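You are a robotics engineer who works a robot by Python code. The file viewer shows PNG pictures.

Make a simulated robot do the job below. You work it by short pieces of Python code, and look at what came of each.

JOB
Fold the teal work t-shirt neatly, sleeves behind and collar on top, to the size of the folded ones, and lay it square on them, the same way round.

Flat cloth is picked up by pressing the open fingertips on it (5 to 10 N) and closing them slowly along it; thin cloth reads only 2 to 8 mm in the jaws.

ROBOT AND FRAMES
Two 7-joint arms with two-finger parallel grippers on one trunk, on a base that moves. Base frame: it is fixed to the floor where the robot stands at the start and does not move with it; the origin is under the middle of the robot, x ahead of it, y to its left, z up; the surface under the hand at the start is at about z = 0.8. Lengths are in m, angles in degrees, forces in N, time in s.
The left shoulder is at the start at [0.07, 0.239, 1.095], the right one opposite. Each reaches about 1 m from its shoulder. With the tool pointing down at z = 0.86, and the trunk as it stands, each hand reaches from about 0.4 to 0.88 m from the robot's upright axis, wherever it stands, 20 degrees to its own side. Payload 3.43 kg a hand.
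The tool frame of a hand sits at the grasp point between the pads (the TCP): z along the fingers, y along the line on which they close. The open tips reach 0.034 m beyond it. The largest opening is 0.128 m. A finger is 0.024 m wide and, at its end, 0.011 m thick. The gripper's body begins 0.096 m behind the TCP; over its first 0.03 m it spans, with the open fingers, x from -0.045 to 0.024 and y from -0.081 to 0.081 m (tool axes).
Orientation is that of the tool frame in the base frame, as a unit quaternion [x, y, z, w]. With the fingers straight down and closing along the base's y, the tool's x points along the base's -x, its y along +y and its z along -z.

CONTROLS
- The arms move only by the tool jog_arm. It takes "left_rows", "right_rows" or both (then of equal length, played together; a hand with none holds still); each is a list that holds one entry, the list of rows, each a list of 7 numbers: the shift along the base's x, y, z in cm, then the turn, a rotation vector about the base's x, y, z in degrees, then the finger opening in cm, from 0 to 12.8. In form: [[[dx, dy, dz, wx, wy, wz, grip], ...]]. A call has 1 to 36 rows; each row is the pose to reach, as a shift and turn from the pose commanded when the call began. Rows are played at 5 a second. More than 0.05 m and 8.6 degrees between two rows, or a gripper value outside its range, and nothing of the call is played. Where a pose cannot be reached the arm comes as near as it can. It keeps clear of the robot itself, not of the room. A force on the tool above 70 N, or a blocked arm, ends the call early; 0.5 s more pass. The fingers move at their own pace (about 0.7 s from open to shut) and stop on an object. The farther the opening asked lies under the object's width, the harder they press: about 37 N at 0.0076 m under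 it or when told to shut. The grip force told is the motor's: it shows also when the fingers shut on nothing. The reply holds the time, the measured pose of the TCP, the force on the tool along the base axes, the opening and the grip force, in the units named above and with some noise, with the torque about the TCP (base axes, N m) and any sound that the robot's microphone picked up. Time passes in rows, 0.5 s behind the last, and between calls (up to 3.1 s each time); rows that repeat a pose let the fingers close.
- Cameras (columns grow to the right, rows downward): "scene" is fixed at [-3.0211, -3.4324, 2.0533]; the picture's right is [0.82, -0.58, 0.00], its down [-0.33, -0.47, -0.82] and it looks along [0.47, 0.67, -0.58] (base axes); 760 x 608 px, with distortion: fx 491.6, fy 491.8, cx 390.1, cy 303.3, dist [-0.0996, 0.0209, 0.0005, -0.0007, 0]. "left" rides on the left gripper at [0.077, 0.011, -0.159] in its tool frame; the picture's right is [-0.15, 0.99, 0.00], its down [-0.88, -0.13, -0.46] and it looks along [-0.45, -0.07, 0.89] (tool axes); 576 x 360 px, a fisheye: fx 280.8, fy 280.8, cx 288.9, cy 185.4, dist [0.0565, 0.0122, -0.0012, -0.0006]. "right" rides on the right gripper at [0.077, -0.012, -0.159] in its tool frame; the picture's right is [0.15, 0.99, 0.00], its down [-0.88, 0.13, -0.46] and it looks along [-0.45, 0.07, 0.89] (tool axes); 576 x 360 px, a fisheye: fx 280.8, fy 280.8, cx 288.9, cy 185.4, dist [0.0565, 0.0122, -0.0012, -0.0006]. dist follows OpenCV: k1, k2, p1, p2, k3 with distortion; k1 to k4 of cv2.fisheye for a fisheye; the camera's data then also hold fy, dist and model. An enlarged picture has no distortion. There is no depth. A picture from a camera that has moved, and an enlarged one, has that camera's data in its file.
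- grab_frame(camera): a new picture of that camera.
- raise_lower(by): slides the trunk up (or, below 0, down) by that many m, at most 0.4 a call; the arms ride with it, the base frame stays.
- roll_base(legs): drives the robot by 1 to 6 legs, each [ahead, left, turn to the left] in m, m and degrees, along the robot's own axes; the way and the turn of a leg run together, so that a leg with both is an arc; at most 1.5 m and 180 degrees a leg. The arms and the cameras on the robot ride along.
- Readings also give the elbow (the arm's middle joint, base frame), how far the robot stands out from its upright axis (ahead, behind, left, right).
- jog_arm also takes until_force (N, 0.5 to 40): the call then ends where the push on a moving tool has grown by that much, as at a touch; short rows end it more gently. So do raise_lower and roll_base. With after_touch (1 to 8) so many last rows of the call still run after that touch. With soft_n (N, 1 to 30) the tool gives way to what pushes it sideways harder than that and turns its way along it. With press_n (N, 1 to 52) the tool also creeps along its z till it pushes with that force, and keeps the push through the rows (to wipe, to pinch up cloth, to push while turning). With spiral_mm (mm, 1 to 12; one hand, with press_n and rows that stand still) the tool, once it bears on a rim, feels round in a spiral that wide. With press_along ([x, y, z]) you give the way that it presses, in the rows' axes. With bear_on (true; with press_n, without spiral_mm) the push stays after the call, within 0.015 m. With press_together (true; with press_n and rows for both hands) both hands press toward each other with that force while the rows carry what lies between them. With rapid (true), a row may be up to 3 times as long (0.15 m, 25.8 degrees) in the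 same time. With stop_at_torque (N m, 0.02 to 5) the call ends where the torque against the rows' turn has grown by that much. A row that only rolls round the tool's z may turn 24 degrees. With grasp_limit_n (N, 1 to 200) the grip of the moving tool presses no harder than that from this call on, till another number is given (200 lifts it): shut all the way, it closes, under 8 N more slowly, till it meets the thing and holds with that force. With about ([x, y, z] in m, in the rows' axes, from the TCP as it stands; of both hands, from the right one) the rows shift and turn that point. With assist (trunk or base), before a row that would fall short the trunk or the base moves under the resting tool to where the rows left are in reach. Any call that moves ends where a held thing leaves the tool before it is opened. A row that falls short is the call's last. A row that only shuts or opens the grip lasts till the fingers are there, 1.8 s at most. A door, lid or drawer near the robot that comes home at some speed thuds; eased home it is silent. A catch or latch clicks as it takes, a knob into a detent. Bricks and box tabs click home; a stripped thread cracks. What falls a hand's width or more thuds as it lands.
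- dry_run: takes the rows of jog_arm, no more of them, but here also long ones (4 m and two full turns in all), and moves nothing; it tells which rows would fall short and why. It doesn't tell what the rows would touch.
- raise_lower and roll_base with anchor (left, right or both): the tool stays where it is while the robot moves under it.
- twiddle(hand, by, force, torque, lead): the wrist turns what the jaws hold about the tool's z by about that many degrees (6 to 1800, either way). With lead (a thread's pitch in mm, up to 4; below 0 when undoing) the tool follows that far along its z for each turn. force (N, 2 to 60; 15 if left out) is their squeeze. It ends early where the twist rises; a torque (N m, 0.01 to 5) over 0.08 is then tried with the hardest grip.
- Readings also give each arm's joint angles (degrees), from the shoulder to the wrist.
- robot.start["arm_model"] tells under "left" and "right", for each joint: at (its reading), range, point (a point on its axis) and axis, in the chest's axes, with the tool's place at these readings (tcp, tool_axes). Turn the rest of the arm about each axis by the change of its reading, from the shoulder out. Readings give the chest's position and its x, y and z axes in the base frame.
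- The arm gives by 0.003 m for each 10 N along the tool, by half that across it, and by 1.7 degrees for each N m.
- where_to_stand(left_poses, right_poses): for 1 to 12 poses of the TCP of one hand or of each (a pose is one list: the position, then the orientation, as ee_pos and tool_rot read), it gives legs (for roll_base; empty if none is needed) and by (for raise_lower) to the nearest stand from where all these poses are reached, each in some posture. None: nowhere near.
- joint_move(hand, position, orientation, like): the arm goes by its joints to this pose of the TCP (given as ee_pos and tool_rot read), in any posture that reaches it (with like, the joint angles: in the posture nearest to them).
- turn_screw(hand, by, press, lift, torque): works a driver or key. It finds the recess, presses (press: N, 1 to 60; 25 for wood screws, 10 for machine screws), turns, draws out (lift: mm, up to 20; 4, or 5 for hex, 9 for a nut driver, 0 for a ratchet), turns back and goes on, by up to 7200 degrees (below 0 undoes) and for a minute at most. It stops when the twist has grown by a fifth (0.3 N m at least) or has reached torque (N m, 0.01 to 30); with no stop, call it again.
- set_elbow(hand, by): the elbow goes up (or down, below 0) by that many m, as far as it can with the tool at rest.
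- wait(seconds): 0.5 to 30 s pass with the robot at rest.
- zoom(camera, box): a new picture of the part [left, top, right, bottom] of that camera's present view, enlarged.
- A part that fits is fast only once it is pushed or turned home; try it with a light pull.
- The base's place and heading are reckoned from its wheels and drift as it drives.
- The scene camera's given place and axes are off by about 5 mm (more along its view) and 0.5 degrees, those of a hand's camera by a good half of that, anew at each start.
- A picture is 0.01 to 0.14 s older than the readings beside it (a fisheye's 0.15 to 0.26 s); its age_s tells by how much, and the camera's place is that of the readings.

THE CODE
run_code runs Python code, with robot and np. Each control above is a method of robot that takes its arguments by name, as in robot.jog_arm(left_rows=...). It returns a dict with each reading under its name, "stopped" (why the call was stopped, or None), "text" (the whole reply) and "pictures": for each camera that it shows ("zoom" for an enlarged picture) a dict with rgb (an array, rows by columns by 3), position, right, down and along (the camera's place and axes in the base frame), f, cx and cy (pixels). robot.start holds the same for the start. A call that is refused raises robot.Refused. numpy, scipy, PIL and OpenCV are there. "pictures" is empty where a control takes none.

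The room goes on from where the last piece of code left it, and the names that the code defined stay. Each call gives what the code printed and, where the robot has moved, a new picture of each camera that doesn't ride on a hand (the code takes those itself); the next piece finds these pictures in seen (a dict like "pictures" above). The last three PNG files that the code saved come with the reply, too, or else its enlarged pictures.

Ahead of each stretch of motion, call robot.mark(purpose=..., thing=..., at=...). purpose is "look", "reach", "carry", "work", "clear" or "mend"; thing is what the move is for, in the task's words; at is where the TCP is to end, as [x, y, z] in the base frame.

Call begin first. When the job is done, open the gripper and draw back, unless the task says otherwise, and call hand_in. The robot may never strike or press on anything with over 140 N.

Request:
begin()

```text
The code runs in /workdir/runs/start0.
time: 0.0
left_ee_pos: [0.5998, 0.42, 1.063]
left_tool_rot: [-0.001, 1.0, -0.001, -0.002]
left_wrist_force: [0.0, 0.0, 0.0]
left_ft_torque: [0.0, 0.0, 0.0]
left_finger_gap: 0.128
left_finger_force: 0.0
left_joint angles: [100.9, 55.3, -73.5, 89.6, 96.7, -115.3, 36.8]
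left_elbow: [0.333, 0.574, 1.155]
right_ee_pos: [0.5172, -0.0698, 1.0783]
right_tool_rot: [-0.001, 1.0, -0.002, 0.0]
right_wrist_force: [0.0, 0.0, 0.0]
right_ft_torque: [0.0, 0.0, 0.0]
right_finger_gap: 0.128
right_finger_force: 0.1
right_joint angles: [103.9, 23.9, -72.7, 105.1, -71.1, 108.2, -93.9]
right_elbow: [0.46, -0.384, 1.202]
trunk travel left (down, up): [-0.575, 0.365]
robot x, y, heading: [-0.0033, -0.0024, 0.0]
stands out: [0.66, 0.3, 0.65, 0.46]
chest position: [0.0046, 0.0013, 1.0945]
chest axes: [[1.0, 0.0, -0.0042], [0.0, 1.0, -0.0012], [0.0042, 0.0012, 1.0]]
at 0 s; pictures: scene
```

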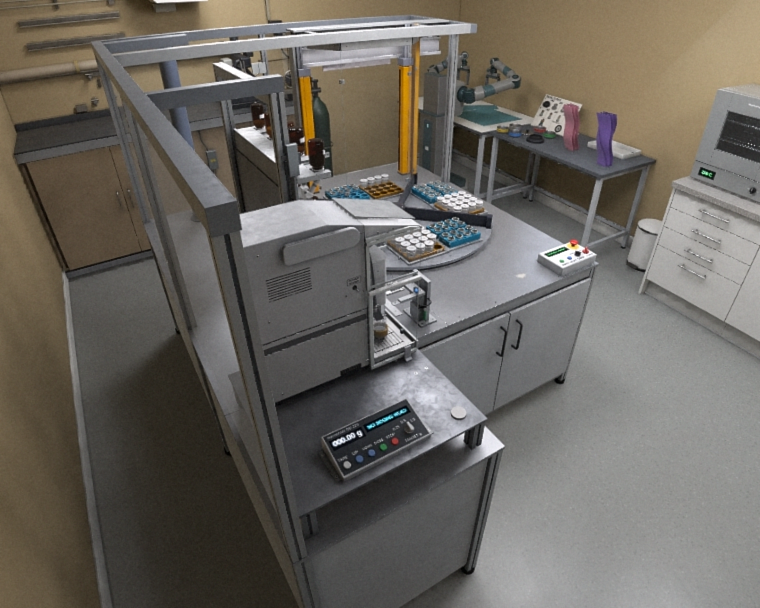

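```python
from PIL import Image
import cv2, json
def save(p,name,s=1):
    im=Image.fromarray(p['rgb'])
    if s!=1: im=im.resize((int(im.width*s),int(im.height*s)),Image.LANCZOS)
    im.save(name)
z=robot.zoom(camera='scene',box=[420,40,560,152])
print(z['text'])
save(z['pictures']['zoom'],'z.png')
L=robot.grab_frame(camera='left'); R=robot.grab_frame(camera='right')
save(L['pictures']['left'],'l.png',2); save(R['pictures']['right'],'r.png',2)
for k,v in L['pictures']['left'].items():
    if k!='rgb': print(k,v)
print(robot.start.keys())
print(robot.start['arm_model'])
```

```text
4.98 times; it has an f, cx and cy of its own
position [0.5223 0.4322 1.222 ]
right [ 0.1448  0.9894 -0.0021]
down [ 0.8819 -0.1281  0.4538]
along [ 0.4487 -0.0676 -0.8911]
f 280.8
cx 288.9
cy 185.4
fy 280.8
dist [ 0.0565  0.0122 -0.0012 -0.0006]
model fisheye
age_s 0.186
dict_keys(['stopped', 'text', 'time', 'left_ee_pos', 'left_tool_rot', 'left_wrist_force', 'left_ft_torque', 'left_finger_gap', 'left_finger_force', 'left_joint angles', 'left_elbow', 'right_ee_pos', 'right_tool_rot', 'right_wrist_force', 'right_ft_torque', 'right_finger_gap', 'right_finger_force', 'right_joint angles', 'right_elbow', 'trunk travel left (down, up)', 'robot x, y, heading', 'stands out', 'chest position', 'chest axes', 'pictures', 'arm_model'])
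{'left': {'at': [100.88, 55.29, -73.53, 89.56, 96.65, -115.26, 36.81], 'range': [[-66.0, 170.0], [-23.0, 147.0], [-147.0, 147.0], [2.0, 144.0], [-164.0, 164.0], [-115.0, 115.0], [-172.0, 172.0]], 'point': [[0.0654, 0.162, 0.0008], [0.0654, 0.2382, 0.0009], [0.1372, 0.3438, 0.0152], [0.3282, 0.5724, 0.0624], [0.4242, 0.5412, 0.1123], [0.5897, 0.4175, 0.2108], [0.5899, 0.4175, 0.1558]], 'axis': [[0.0, -1.0, -0.0012], [-0.1928, -0.0011, 0.9812], [-0.5588, -0.8219, -0.1108], [0.4136, -0.1605, -0.8962], [-0.723, 0.5403, -0.4305], [-0.5975, -0.8019, -0.003], [-0.005, 0.0001, 1.0]], 'slides': [False, False, False, False, False, False, False], 'tcp': [0.5909, 0.4175, -0.0252], 'tool_axes': [[-1.0, -0.0022, -0.005], [-0.0022, 1.0, -0.0001], [0.005, -0.0001, -1.0]]}, 'right': {'at': [103.92, 23.89, -72.66, 105.07, -71.11, 108.24, -93.91], 'range': [[-66.0, 170.0], [-23.0, 147.0], [-147.0, 147.0], [2.0, 144.0], [-164.0, 164.0], [-115.0, 115.0], [-172.0, 172.0]], 'point': [[0.0654, -0.1646, 0.0004], [0.0654, -0.2407, 0.0004], [0.1793, -0.2928, 0.029], [0.455, -0.3859, 0.1085], [0.4921, -0.2892, 0.1526], [0.5061, -0.0723, 0.2243], [0.5065, -0.0723, 0.1693]], 'axis': [[0.0, -1.0, -0.0012], [0.2447, 0.0011, -0.9696], [0.8865, -0.4053, 0.2232], [-0.3506, -0.2736, 0.8957], [0.061, 0.9477, 0.3133], [-0.9977, 0.0671, -0.0086], [0.0086, -0.0003, -1.0]], 'slides': [False, False, False, False, False, False, False], 'tcp': [0.5081, -0.0723, -0.0117], 'tool_axes': [[-1.0, -0.0011, -0.0086], [-0.0011, 1.0, -0.0003], [0.0086, -0.0003, -1.0]]}}
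at 0 s; pictures: z.png, l.png, r.png
```

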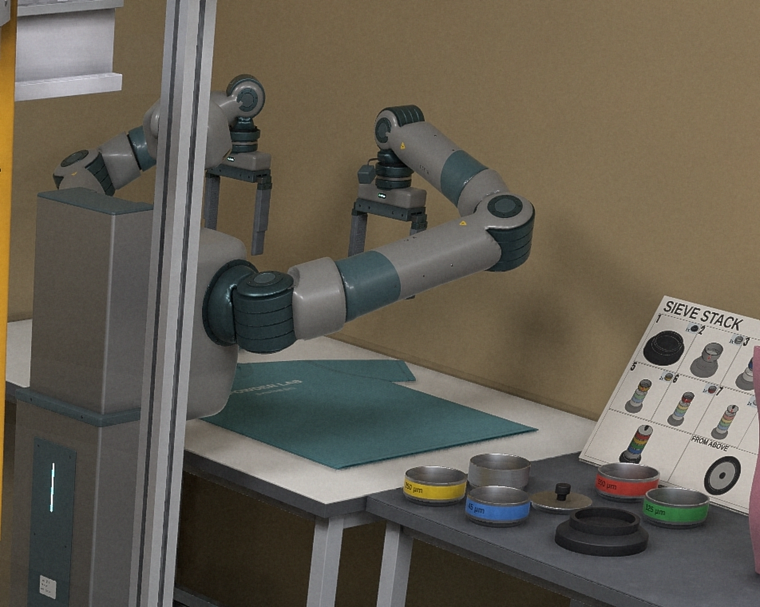

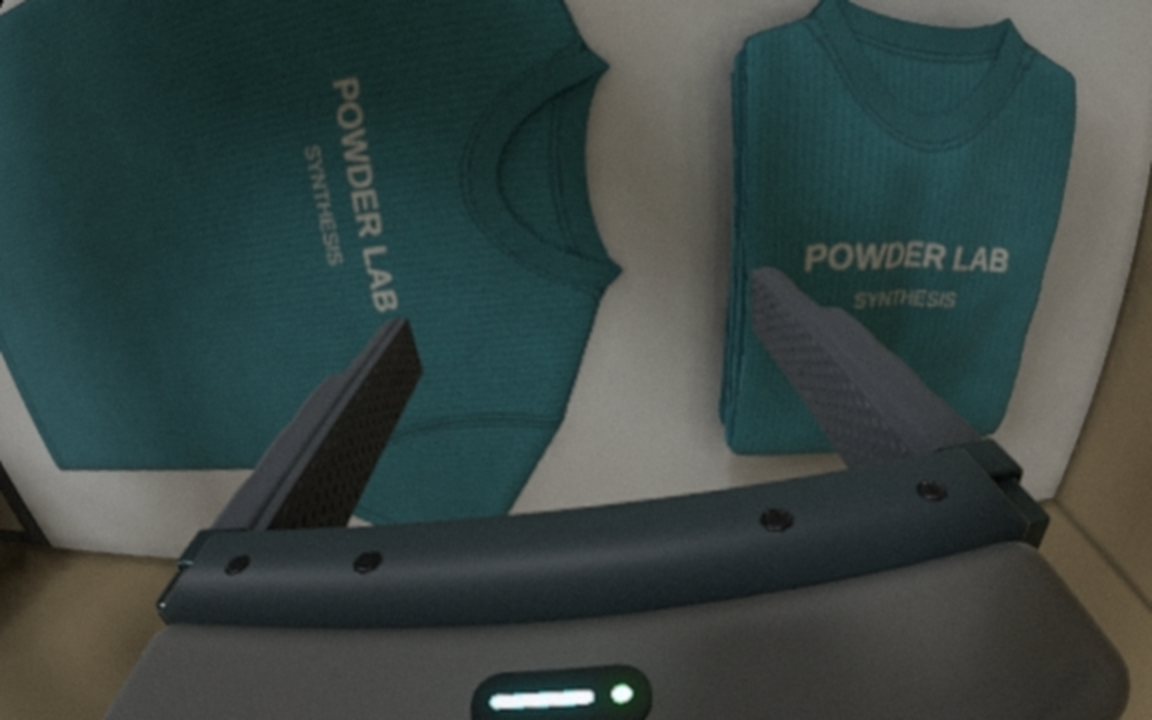

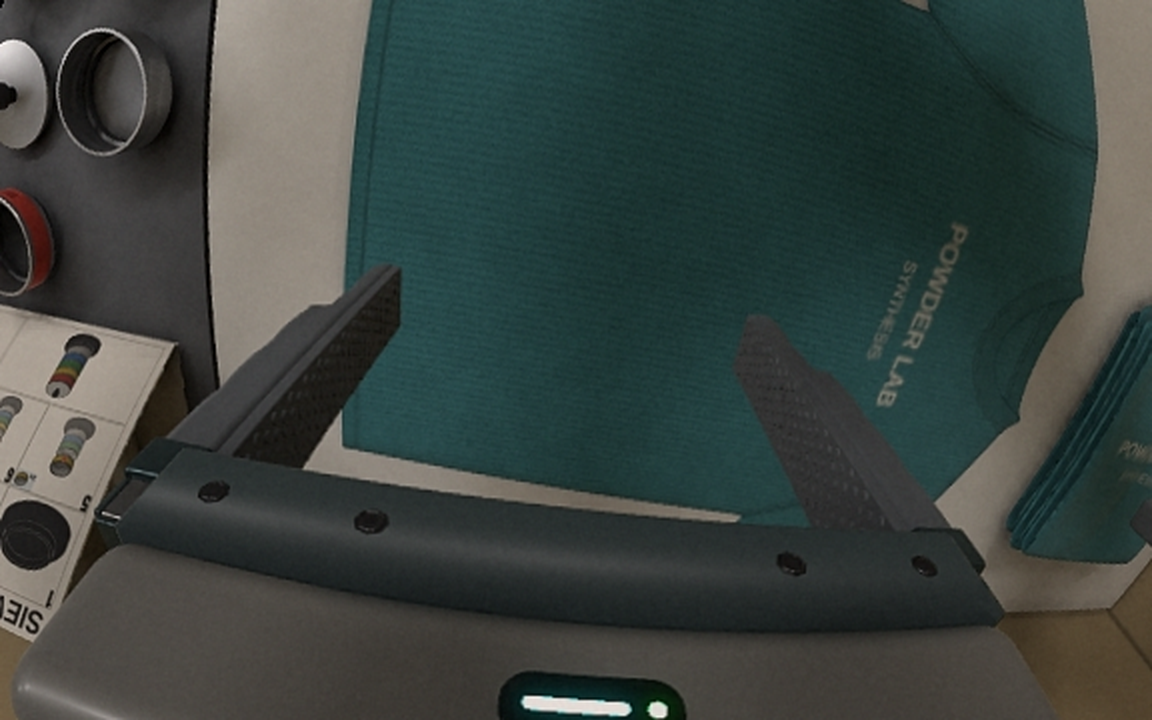

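```python
def proj(p,P):
    P=np.asarray(P,float); d=P-np.array(p['position'])
    X=d@np.array(p['right']); Y=d@np.array(p['down']); Z=d@np.array(p['along'])
    fx=p['f']; fy=p.get('fy',fx)
    if p.get('model')=='fisheye':
        r=np.hypot(X,Y)+1e-12; th=np.arctan2(r,Z); k=p['dist']
        thd=th*(1+k[0]*th**2+k[1]*th**4+k[2]*th**6+k[3]*th**8)
        return np.stack([p['cx']+fx*thd*X/r,p['cy']+fy*thd*Y/r],-1)
    x=X/Z;y=Y/Z
    if p.get('dist') is not None and len(p['dist'])==5:
        k1,k2,p1,p2,k3=p['dist']; r2=x*x+y*y; f=1+k1*r2+k2*r2*r2+k3*r2**3
        x,y=x*f+2*p1*x*y+p2*(r2+2*x*x), y*f+p1*(r2+2*y*y)+2*p2*x*y
    return np.stack([p['cx']+fx*x,p['cy']+fy*y],-1)
def ray(p,u,v):
    x=(u-p['cx'])/p['f']; y=(v-p['cy'])/p.get('fy',p['f'])
    if p.get('model')=='fisheye':
        thd=np.hypot(x,y)+1e-12; th=thd;k=p['dist']
        for i in range(30): th=thd/(1+k[0]*th**2+k[1]*th**4+k[2]*th**6+k[3]*th**8)
        c=np.array([np.sin(th)*x/thd,np.sin(th)*y/thd,np.cos(th)])
    else: c=np.array([x,y,1.0])
    d=c[0]*np.array(p['right'])+c[1]*np.array(p['down'])+c[2]*np.array(p['along'])
    return np.array(p['position']),d/np.linalg.norm(d)
def hit(p,u,v,z):
    o,d=ray(p,u,v); return o+d*(z-o[2])/d[2]
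def tri(*rs):
    A=np.zeros((3,3));b=np.zeros(3)
    for o,d in rs:
        M=np.eye(3)-np.outer(d,d);A+=M;b+=M@o
    P=np.linalg.solve(A,b)
    return P,[float(np.linalg.norm(np.cross(P-o,d))) for o,d in rs]
def ortho(p,z=0.8,xr=(0.15,1.05),yr=(-0.5,0.95),res=0.00125,gain=1.6,grid=True):
    # picture: up=+x, left=+y
    xs=np.arange(xr[1],xr[0],-res); ys=np.arange(yr[1],yr[0],-res)
    Y,X=np.meshgrid(ys,xs)
    P=np.stack([X,Y,np.full_like(X,z)],-1)
    uv=proj(p,P).astype(np.float32)
    im=cv2.remap(p['rgb'],uv[...,0],uv[...,1],cv2.INTER_CUBIC)
    im=np.clip(im.astype(float)*gain,0,255).astype(np.uint8).copy()
    if grid:
        ov=im.copy()
        for x in np.arange(np.ceil(xr[0]*10)/10,xr[1],0.1):
            r=int(round((xr[1]-x)/res)); cv2.line(ov,(0,r),(im.shape[1],r),(255,255,0),1); cv2.putText(im,'%.1f'%x,(2,r-2),0,0.45,(255,255,0),1); cv2.putText(ov,'%.1f'%x,(2,r-2),0,0.45,(255,255,0),1)
        for y in np.arange(np.ceil(yr[0]*10)/10,yr[1],0.1):
            c=int(round((yr[1]-y)/res)); cv2.line(ov,(c,0),(c,im.shape[0]),(255,255,0),1); cv2.putText(im,'%.1f'%y,(c+2,12),0,0.45,(255,255,0),1); cv2.putText(ov,'%.1f'%y,(c+2,12),0,0.45,(255,255,0),1)
        im=cv2.addWeighted(ov,0.35,im,0.65,0)
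    return im
def sv(im,n): Image.fromarray(im).save(n)
L0=L['pictures']['left'];R0=R['pictures']['right'];Z0=z['pictures']['zoom']
sv(ortho(L0),'ol.png');sv(ortho(R0),'or.png');sv(ortho(Z0,gain=1.2),'oz.png')
print(tri(ray(L0,622/2,270/2),ray(R0,1019/2,420/2)))
print(tri(ray(L0,608/2,66/2),ray(R0,1083/2,294/2)))
print(tri(ray(L0,60/2,469/2),ray(R0,343/2,447/2)))
```

```text
(array([0.65150417, 0.44713505, 0.80091509]), [0.0006237404029947966, 0.0006237404029949582])
(array([0.49776395, 0.45641722, 0.80052473]), [0.0011737642744937893, 0.0011737642744938741])
(array([ 0.77880864, -0.26667376,  0.80264508]), [0.0015381849215783258, 0.001538184921578078])
at 0 s; pictures: ol.png, or.png, oz.png
```

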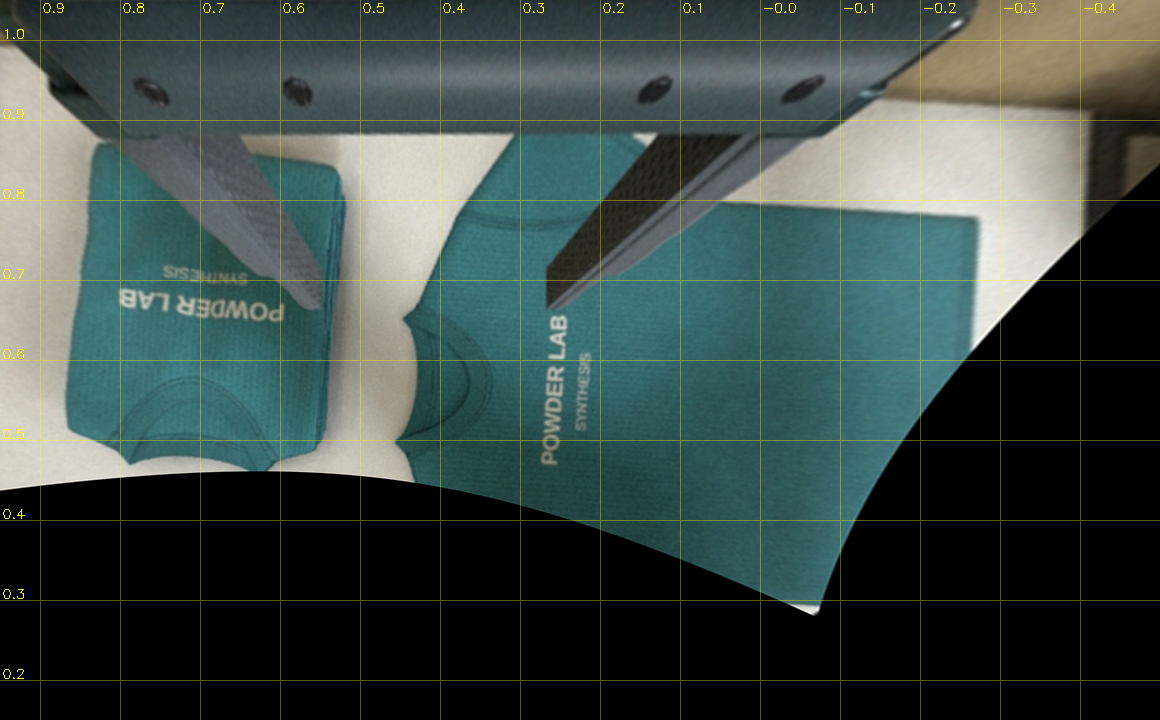

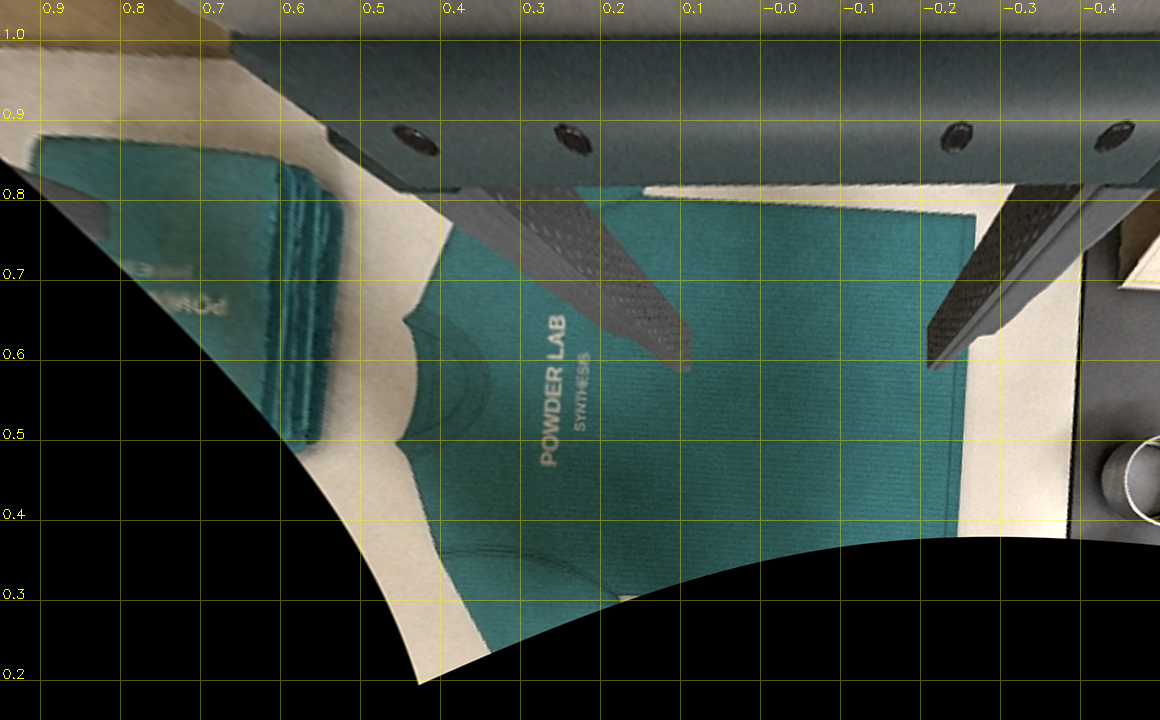

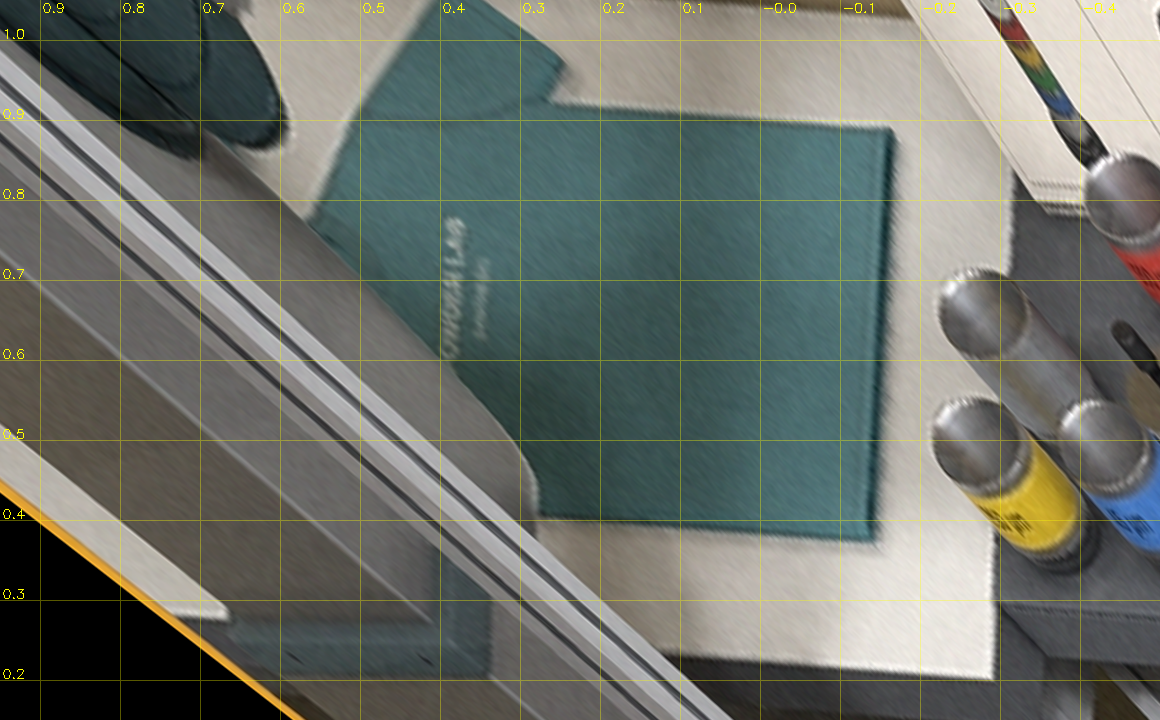

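```python
a=robot.zoom(camera='left',box=[340,0,576,240])['pictures']['zoom']
b=robot.zoom(camera='right',box=[456,130,576,310])['pictures']['zoom']
c=robot.zoom(camera='scene',box=[380,70,520,230])['pictures']['zoom']
def br(p,g=1.7): return np.clip(p['rgb']*g,0,255).astype(np.uint8)
sv(br(a),'a.png');sv(br(b,2.2),'b.png');sv(br(c,1.2),'c.png')
for p in (a,b,c): print(p['rgb'].shape,{k:v for k,v in p.items() if k!='rgb'})
```

```text
(576, 576, 3) {'position': array([0.5223, 0.4322, 1.222 ]), 'right': array([ 0.1448,  0.9894, -0.0021]), 'down': array([ 0.8819, -0.1281,  0.4538]), 'along': array([ 0.4487, -0.0676, -0.8911]), 'f': 237.8, 'cx': 65.8, 'cy': 509.8, 'age_s': 0.186}
(576, 576, 3) {'position': array([ 0.4408, -0.0809,  1.238 ]), 'right': array([-0.1472,  0.9891, -0.002 ]), 'down': array([0.8799, 0.1319, 0.4565]), 'along': array([ 0.4518,  0.0655, -0.8897]), 'f': 601.0, 'cx': -379.8, 'cy': 169.2, 'age_s': 0.227}
(607, 760, 3) {'position': array([-3.0211, -3.4324,  2.0533]), 'right': array([ 0.8168, -0.5769,  0.    ]), 'down': array([-0.3329, -0.4714, -0.8167]), 'along': array([ 0.4711,  0.6671, -0.5771]), 'f': 1784.9, 'cx': 155.2, 'cy': 873.2, 'age_s': 0.069}
at 0 s; pictures: a.png, b.png, c.png
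```

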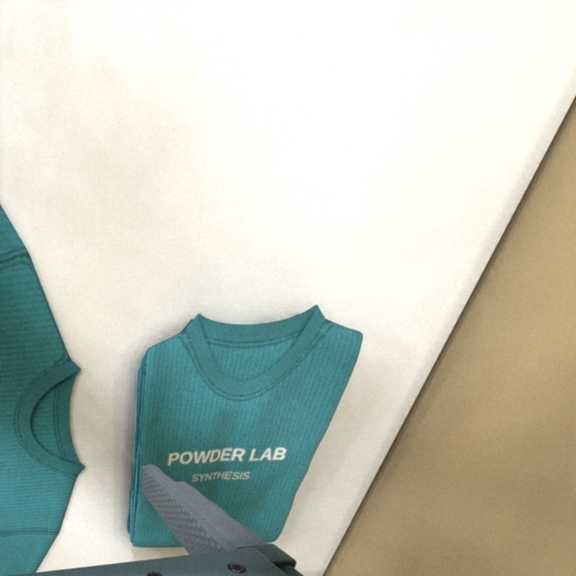

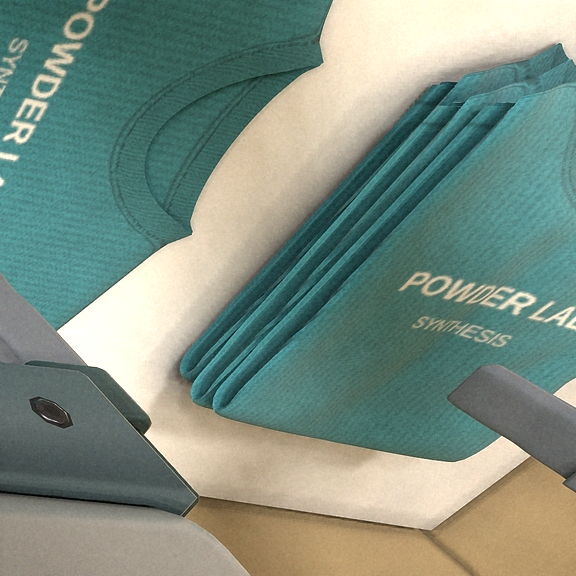

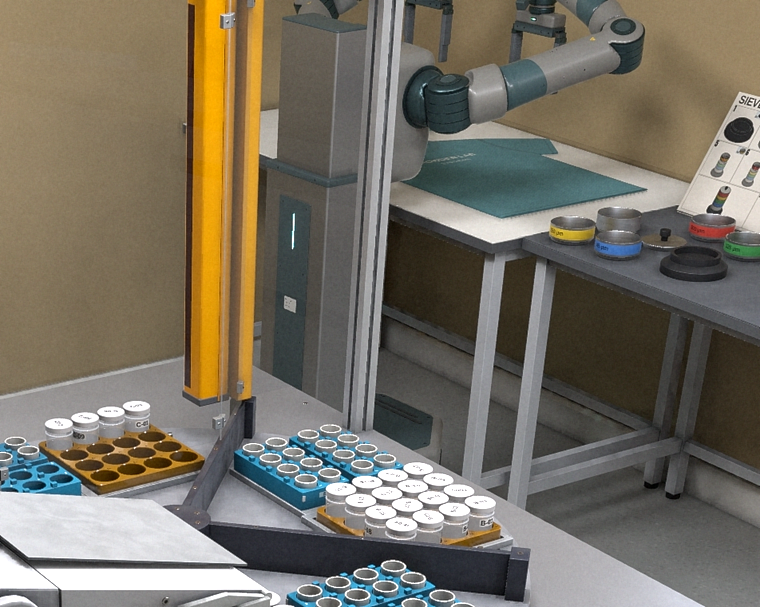

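```python
def zm(cam,box): return robot.zoom(camera=cam,box=box)['pictures']['zoom']
d=zm('right',[300,0,576,200]); e=zm('right',[0,0,280,200]); f=zm('left',[0,0,300,280])
sv(ortho(d,gain=1.2,xr=(0.0,1.05)),'a.png');sv(ortho(e,gain=1.2,xr=(0.0,1.05)),'b.png');sv(ortho(a,gain=1.0,xr=(0.0,1.05),yr=(-0.2,1.25)),'c.png')
print('stack pts')
print(tri(ray(a,167,463),ray(b,400,283)))
print(tri(ray(a,192,479),ray(b,412,325)))
print(tri(ray(a,148,349),ray(b,517,103)))
print(tri(ray(a,134,546),ray(b,214,408)))
print(tri(ray(a,281,538),ray(b,460,460)))
print(hit(b,431,529,0.8),hit(b,200,497,0.8),hit(a,324,575,0.8),hit(a,575,98,0.8))
```

```text
stack pts
(array([0.64653544, 0.57422251, 0.85409949]), [0.0019302739455053762, 0.0019302739455052391])
(array([0.68195791, 0.61591737, 0.8534696 ]), [0.0002431407074718475, 0.00024314070747174274])
(array([0.49415714, 0.54288197, 0.85321053]), [0.0019036740822448216, 0.0019036740822449875])
(array([0.80335373, 0.52143182, 0.84840707]), [0.0020443389513768095, 0.002044338951376845])
(array([0.82881788, 0.79467417, 0.8482475 ]), [0.0013623893016672395, 0.0013623893016671855])
[0.99261641 0.96534082 0.8       ] [0.97903567 0.66312604 0.8       ] [0.98752525 0.96538441 0.8       ] [0.32944285 1.00262224 0.8       ]
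at 0 s; pictures: a.png, b.png, c.png
```

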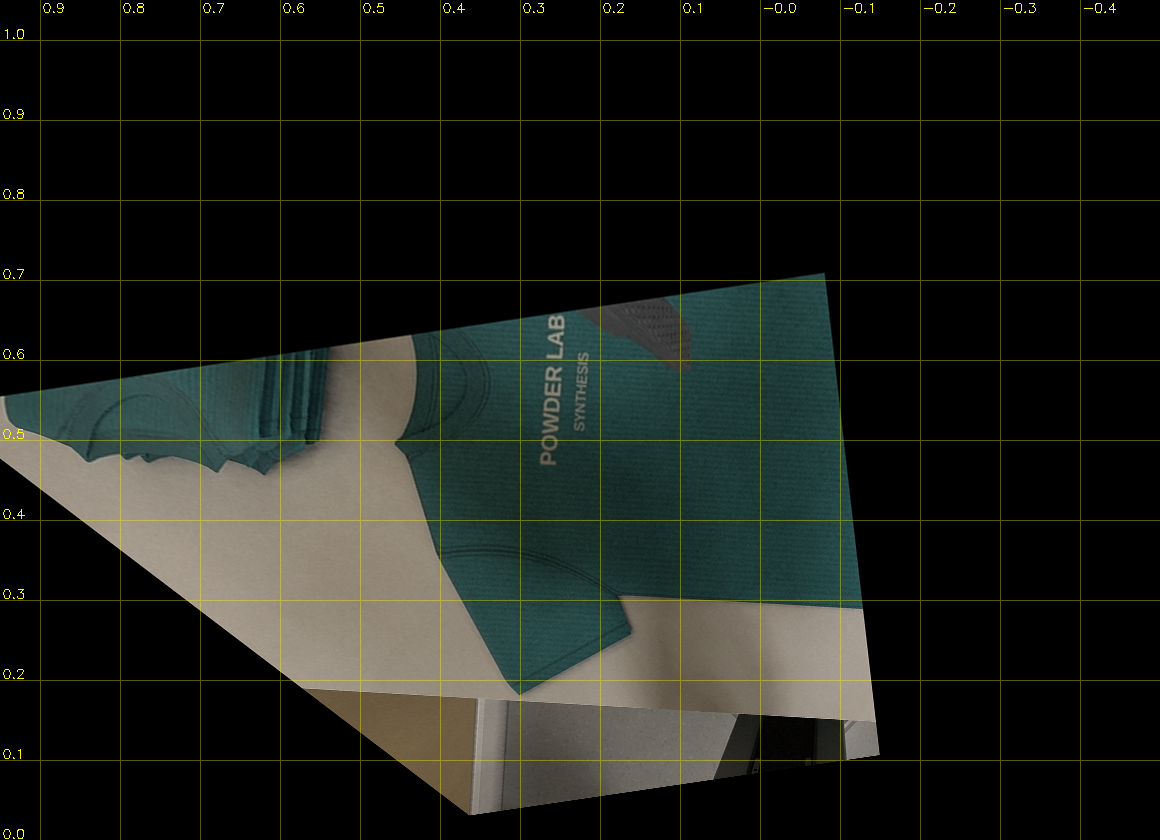

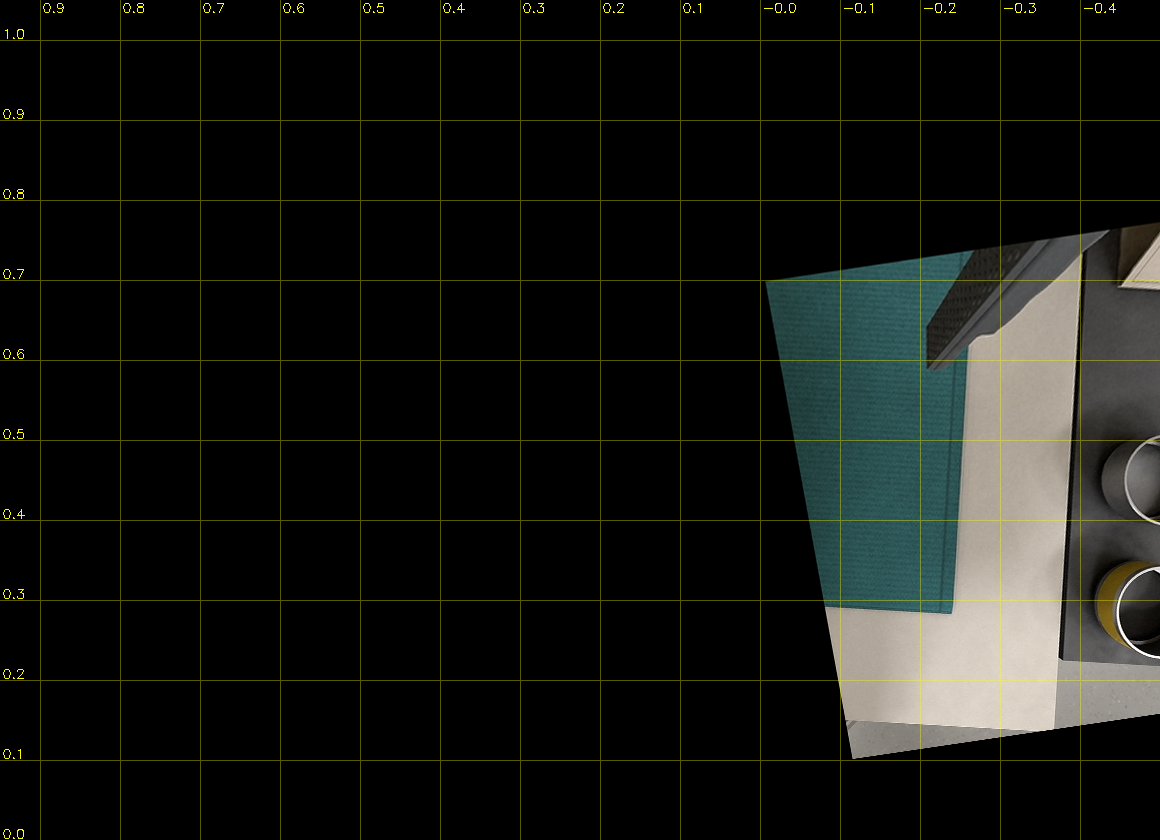

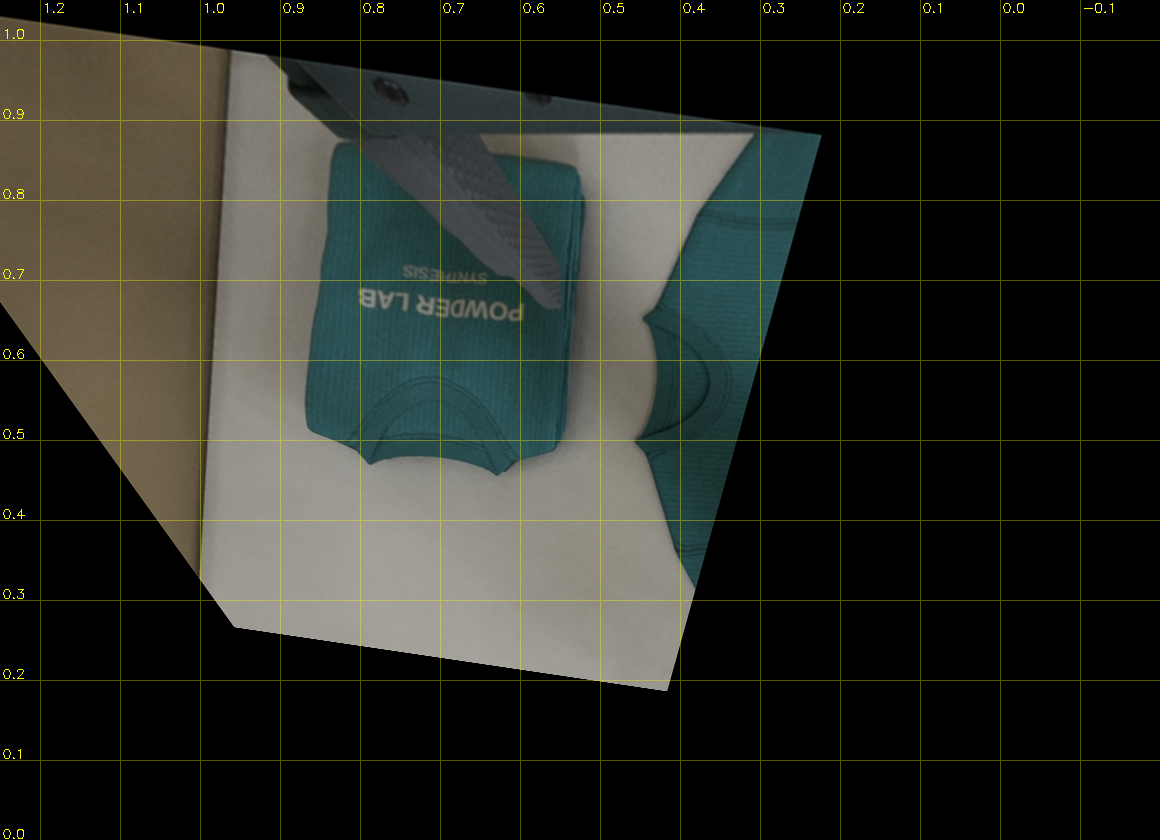

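```python
TH=np.radians(3.2)
U=np.array([np.cos(TH),-np.sin(TH),0]);V=np.array([np.sin(TH),np.cos(TH),0]);Zv=np.array([0,0,1.])
def W(u,v,z): return u*U+v*V+z*Zv
def T(P): P=np.asarray(P); return np.array([P@U,P@V,P[2]])
def ortho(p,z=0.802,xr=(0.1,1.0),yr=(-0.4,1.0),res=0.00125,gain=1.5,grid=0.1):
    xs=np.arange(xr[1],xr[0],-res); ys=np.arange(yr[1],yr[0],-res)
    Y,X=np.meshgrid(ys,xs)
    P=X[...,None]*U+Y[...,None]*V+z*Zv
    uv=proj(p,P).astype(np.float32)
    im=cv2.remap(p['rgb'],uv[...,0],uv[...,1],cv2.INTER_CUBIC)
    im[((P-np.array(p['position']))@np.array(p['along']))<0]=0
    im=np.clip(im.astype(float)*gain,0,255).astype(np.uint8).copy()
    if grid:
        ov=im.copy()
        for x in np.arange(np.ceil(xr[0]/grid)*grid,xr[1],grid):
            r=int(round((xr[1]-x)/res)); cv2.line(ov,(0,r),(im.shape[1],r),(255,255,0),1)
            for q in (im,ov): cv2.putText(q,'%.2f'%x,(2,r-2),0,0.4,(255,60,60),1)
        for y in np.arange(np.ceil(yr[0]/grid)*grid,yr[1],grid):
            c=int(round((yr[1]-y)/res)); cv2.line(ov,(c,0),(c,im.shape[0]),(255,255,0),1)
            for q in (im,ov): cv2.putText(q,'%.2f'%y,(c+2,12),0,0.4,(255,60,60),1)
        im=cv2.addWeighted(ov,0.3,im,0.7,0)
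    return im
def mosaic(ps,**k):
    out=None
    for p in ps:
        m=ortho(p,**{**k,'grid':0}).sum(-1)>0
        im=ortho(p,**k)
        if out is None: out=im
        else: out[m]=im[m]
    return out
m1=mosaic([R0,e,d],xr=(0.1,1.0),yr=(-0.35,0.55),res=0.001,gain=1.3)
sv(m1,'a.png')
sv(ortho(L0,xr=(0.1,1.0),yr=(-0.35,0.55),res=0.001),'b.png')
sv(ortho(a,z=0.852,xr=(0.35,0.9),yr=(0.45,1.0),res=0.0006,grid=0.05,gain=1.5),'c.png')
```

```text
at 0 s; pictures: a.png, b.png, c.png
```

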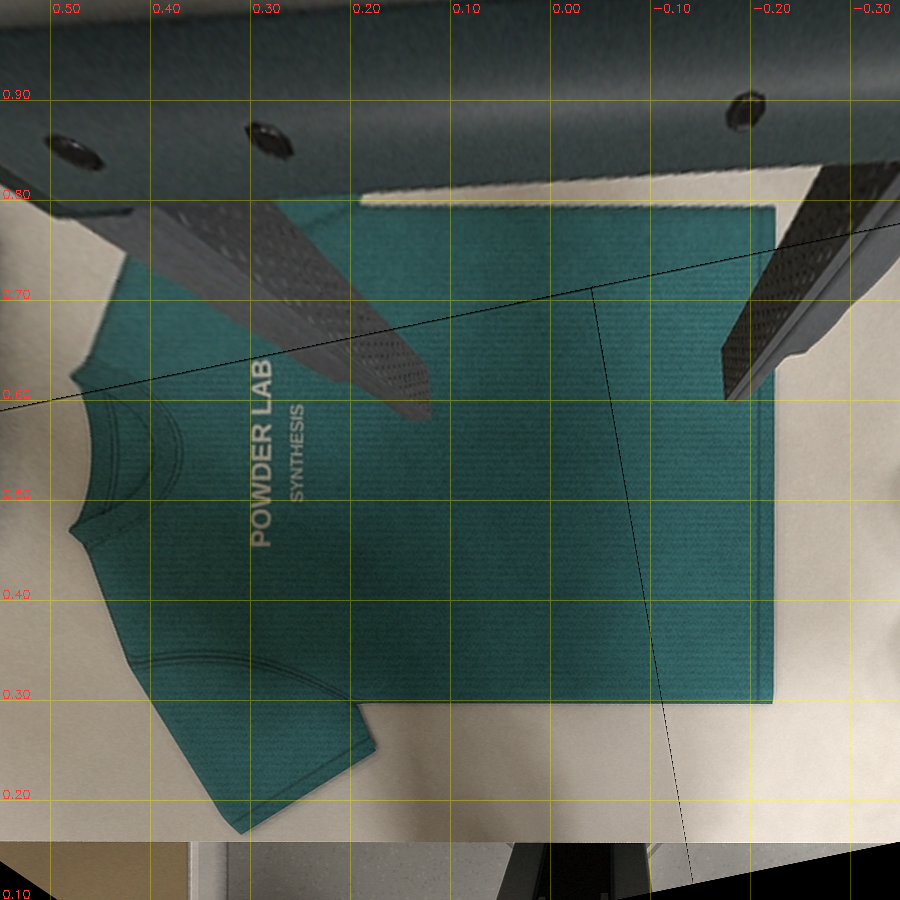

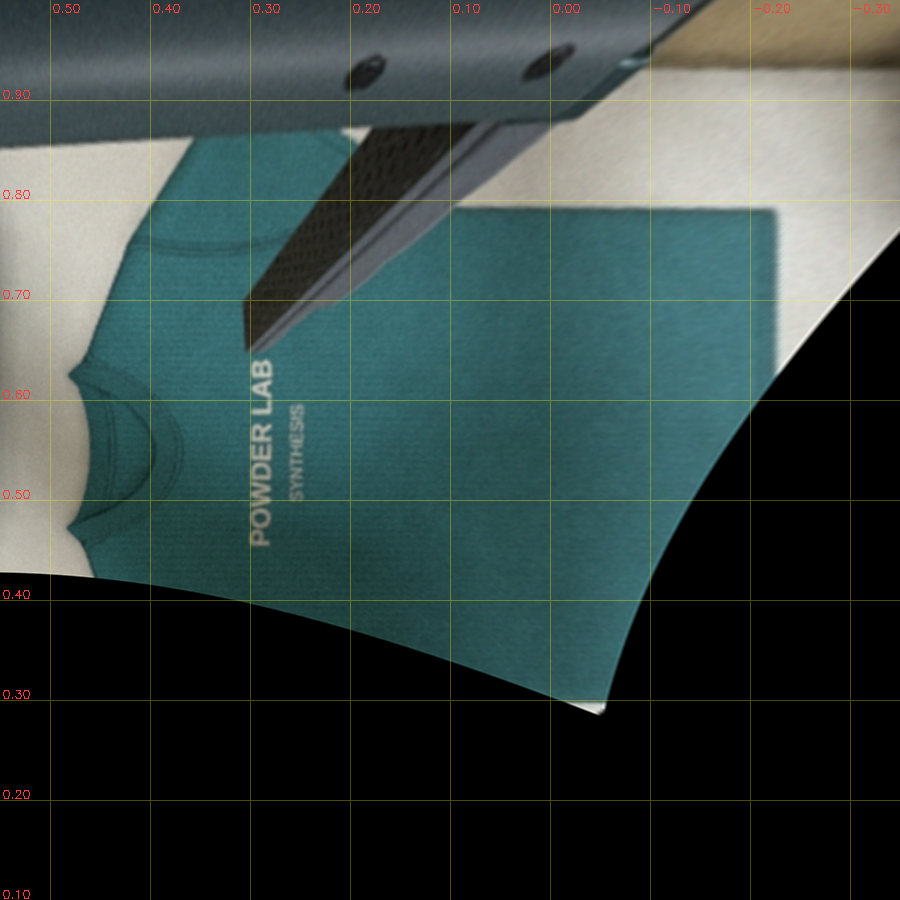

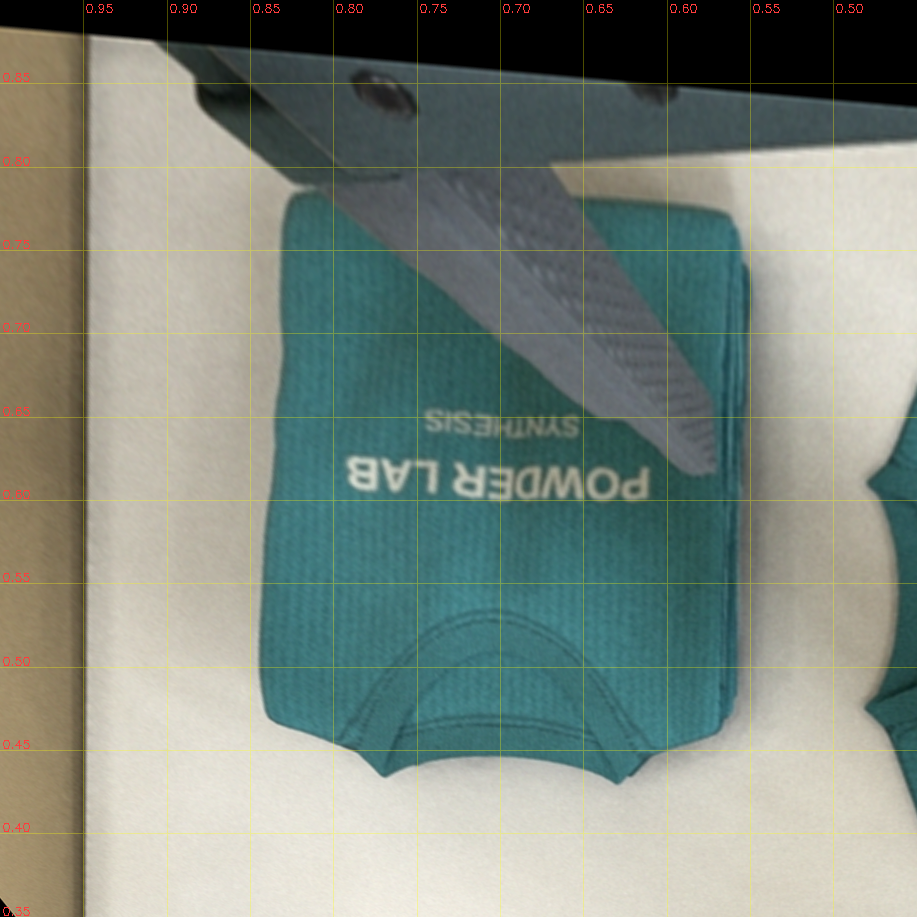

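```python
from scipy.spatial.transform import Rotation as Rot, Slerp
RD=Rot.from_quat([0,1,0,0])
def ori(yaw,tilt=0,tdir=0):
    # yaw about z in table frame; tilt: tips lean toward table direction tdir (0=+u, 90=+v)
    dvec=np.cos(np.radians(tdir))*U+np.sin(np.radians(tdir))*V
    ax=np.cross(-Zv,dvec)
    return Rot.from_rotvec(ax*np.radians(tilt))*Rot.from_euler('z',yaw-3.2,degrees=True)*RD
S=dict(robot.start)
def upd(r):
    for k,v in r.items():
        if k not in('pictures',): S[k]=v
    return r
def cur(h): return np.array(S[h+'_ee_pos'],float),Rot.from_quat(S[h+'_tool_rot'])
def row(h,p,R,g,base=None):
    p0,R0_=base if base else cur(h)
    return [*((np.array(p)-p0)*100),*np.degrees((R*R0_.inv()).as_rotvec()),g]
def dry(Lw=None,Rw=None,dz=0,sh=(0,0,0)):
    k={}
    off=np.array(sh,float)+[0,0,dz]
    if Lw: k['left_rows']=[[ [float(x) for x in row('left',p-off,R,5)] for p,R in Lw]]
    if Rw: k['right_rows']=[[ [float(x) for x in row('right',p-off,R,5)] for p,R in Rw]]
    try: return robot.dry_run(**k)['text']
    except robot.Refused as ex: return 'REF '+str(ex)
def seq(v,yaw): return [(W(0.6845,v,0.90),ori(yaw)),(W(0.6845,v,0.835),ori(yaw)),(W(0.70,v,1.05),ori(yaw,15)),(W(0.78,v,1.25),ori(yaw,35)),(W(0.86,v,1.39),ori(yaw,45)),(W(0.6,v,1.12),ori(yaw,35)),(W(0.45,v,0.97),ori(yaw,30)),(W(0.31,v,0.84),ori(yaw,30))]
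for dz in (0,0.15,0.25):
    print('dz',dz)
    for yl in (-90,90): print(' L',yl,dry(Lw=seq(0.422,yl),dz=dz))
    for yl in (-90,90): print(' R',yl,dry(Rw=seq(-0.205,yl),dz=dz))
```

```text
dz 0
 L -90 left hand would fall short: row 5, 8 (row 5: the arm is stretched; short by 0.06 m and 4.0 degrees; the last pose is in reach with the trunk moved by 0.2 m; with assist the robot looks for a place from which the rows are in reach)
 L 90 left hand would fall short: row 5, 8 (row 5: the arm is stretched; short by 0.06 m and 4.0 degrees; the last pose is in reach with the trunk moved by 0.2 m; with assist the robot looks for a place from which the rows are in reach)
 R -90 right hand would fall short: row 7, 8 (row 7: joint 4 at its end (1 is at the shoulder); short by 0.061 m and 1.0 degrees; the last pose is in reach with the trunk moved by 0.25 m; with assist the robot looks for a place from which the rows are in reach)
 R 90 right hand would fall short: row 1, 2, 3, 4, 5, 6, 7, 8 (row 1: joint 7 at its end (1 is at the shoulder); short by 0.104 m and 31.0 degrees; the last pose is in reach with the trunk moved by 0.25 m; with assist the robot looks for a place from which the rows are in reach)
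dz 0.15
 L -90 left hand would fall short: row 8 (row 8: joint 4 at its end (1 is at the shoulder); short by 0.129 m and 0.0 degrees; the last pose is in reach with the trunk moved by 0.05 m; with assist the robot looks for a place from which the rows are in reach)
 L 90 left hand would fall short: row 8 (row 8: joint 4 at its end (1 is at the shoulder); short by 0.129 m and 0.0 degrees; the last pose is in reach with the trunk moved by 0.05 m; with assist the robot looks for a place from which the rows are in reach)
 R -90 right hand would fall short: row 7, 8 (row 7: joint 4 at its end (1 is at the shoulder); short by 0.1 m and 2.0 degrees; the last pose is in reach with the trunk moved by 0.1 m; with assist the robot looks for a place from which the rows are in reach)
 R 90 right hand would fall short: row 1, 2, 3, 4, 5, 6, 7, 8 (row 1: joint 7 at its end (1 is at the shoulder); short by 0.145 m and 32.0 degrees; the last pose is in reach with the trunk moved by 0.1 m; with assist the robot looks for a place from which the rows are in reach)
dz 0.25
 L -90 every row is in reach
 L 90 every row is in reach
 R -90 right hand would fall short: row 7, 8 (row 7: joint 4 at its end (1 is at the shoulder); short by 0.043 m and 1.0 degrees; another posture of the arm reaches the last pose; with assist the robot looks for a place from which the rows are in reach)
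 R 90 right hand would fall short: row 1, 2, 3, 4, 5, 6, 7, 8 (row 1: joint 7 at its end (1 is at the shoulder); short by 0.174 m and 31.0 degrees; another posture of the arm reaches the last pose; with assist the robot looks for a place from which the rows are in reach)
at 0 s; pictures: scene
```

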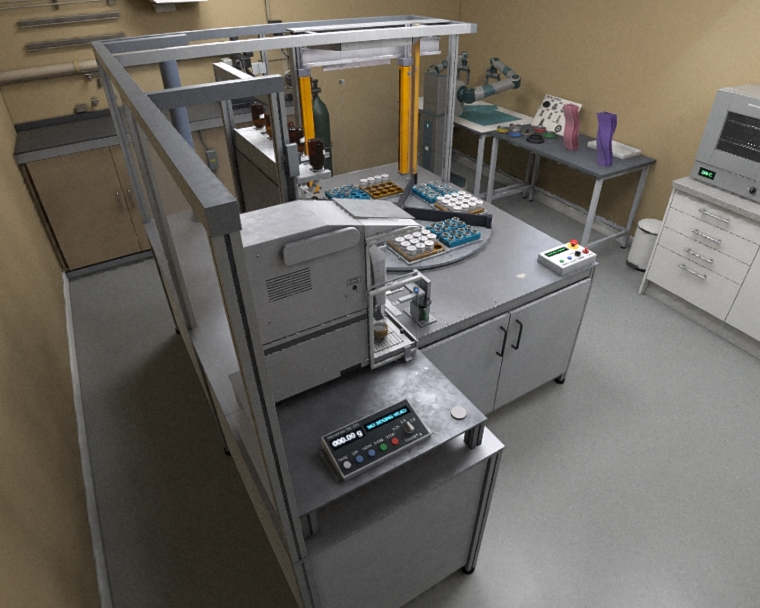

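```python
sc=robot.start['pictures']['scene']
print({k:v for k,v in sc.items() if k!='rgb'})
def ray(p,u,v):
    x=(u-p['cx'])/p['f']; y=(v-p['cy'])/p.get('fy',p['f'])
    if p.get('model')=='fisheye':
        thd=np.hypot(x,y)+1e-12; th=thd;k=p['dist']
        for i in range(30): th=thd/(1+k[0]*th**2+k[1]*th**4+k[2]*th**6+k[3]*th**8)
        c=np.array([np.sin(th)*x/thd,np.sin(th)*y/thd,np.cos(th)])
    elif p.get('dist') is not None:
        K=np.array([[p['f'],0,p['cx']],[0,p['fy'],p['cy']],[0,0,1]])
        q=cv2.undistortPoints(np.array([[[u,v]]],float),K,np.array(p['dist']))[0,0]; c=np.array([q[0],q[1],1])
    else: c=np.array([x,y,1.0])
    d=c[0]*np.array(p['right'])+c[1]*np.array(p['down'])+c[2]*np.array(p['along'])
    return np.array(p['position']),d/np.linalg.norm(d)
print('bench corner floor',hit(sc,562,383,0),'top',[hit(sc,597,264,z) for z in (0.8,0.9)],[hit(sc,400,158,z) for z in (0.8,0.9)])
def seq(v,yaw,ue=0.33,te=25): 
    return [(W(0.6845,v,0.90),ori(yaw)),(W(0.6845,v,0.835),ori(yaw)),(W(0.70,v,1.05),ori(yaw,15)),(W(0.78,v,1.25),ori(yaw,35)),(W(0.86,v,1.37),ori(yaw,50))]+[(W(0.86+(ue-0.86)*t,v,1.36+(0.84-1.36)*t),ori(yaw,50+(te-50)*t)) for t in np.linspace(0.1,1,10)]
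for dz,sh in ((0.2,(0,0,0)),(0.25,(0,0,0)),(0.3,(0,0,0)),(0.2,(0,0.1,0)),(0.25,(0,0.1,0)),(0.2,(-0.05,0.1,0))):
    print('dz',dz,sh)
    print(' L',dry(Lw=seq(0.422,-90),dz=dz,sh=sh))
    print(' R',dry(Rw=seq(-0.205,-90),dz=dz,sh=sh))
```

```text
{'position': array([-3.0211, -3.4324,  2.0533]), 'right': array([ 0.8168, -0.5769,  0.    ]), 'down': array([-0.3329, -0.4714, -0.8167]), 'along': array([ 0.4711,  0.6671, -0.5771]), 'f': 491.6, 'cx': 390.1, 'cy': 303.3, 'fy': 491.8, 'dist': array([-0.0996,  0.0209,  0.0005, -0.0007,  0.    ]), 'model': 'radial', 'age_s': 0.069}
bench corner floor [-0.98219246 -2.32210789  0.        ] top [array([-0.93735802, -2.30803641,  0.8       ]), array([-1.10361845, -2.39774866,  0.9       ])] [array([-0.8155184 , -0.44197124,  0.8       ]), array([-0.99150033, -0.68057563,  0.9       ])]
dz 0.2 (0, 0, 0)
 L every row is in reach
 R right hand would fall short: row 12, 13, 14, 15 (row 12: joint 4 at its end (1 is at the shoulder); short by 0.038 m and 1.0 degrees; the last pose is in reach with the trunk moved by 0.05 m; with assist the robot looks for a place from which the rows are in reach)
dz 0.25 (0, 0, 0)
 L every row is in reach
 R right hand would fall short: row 13, 14, 15 (row 13: joint 4 at its end (1 is at the shoulder); short by 0.038 m and 1.0 degrees; another posture of the arm reaches the last pose; with assist the robot looks for a place from which the rows are in reach)
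dz 0.3 (0, 0, 0)
 L every row is in reach
 R right hand would fall short: row 14, 15 (row 14: joint 5 at its end (1 is at the shoulder); short by 0.076 m and 2.0 degrees; another posture of the arm reaches the last pose; with assist the robot looks for a place from which the rows are in reach)
dz 0.2 (0, 0.1, 0)
 L left hand would fall short: row 14, 15 (row 14: joint 4 at its end (1 is at the shoulder); short by 0.062 m and 2.0 degrees; the last pose is in reach with the trunk moved by 0.05 m; with assist the robot looks for a place from which the rows are in reach)
 R right hand would fall short: row 12, 13, 14, 15 (row 12: joint 4 at its end (1 is at the shoulder); short by 0.007 m and 0.0 degrees; the last pose is in reach with the trunk moved by 0.05 m; with assist the robot looks for a place from which the rows are in reach)
dz 0.25 (0, 0.1, 0)
 L every row is in reach
 R right hand would fall short: row 15 (row 15: joint 4, 5 at its end (1 is at the shoulder); short by 0.06 m and 2.0 degrees; another posture of the arm reaches the last pose; with assist the robot looks for a place from which the rows are in reach)
dz 0.2 (-0.05, 0.1, 0)
 L every row is in reach
 R every row is in reach
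at 0 s; pictures: scene
```

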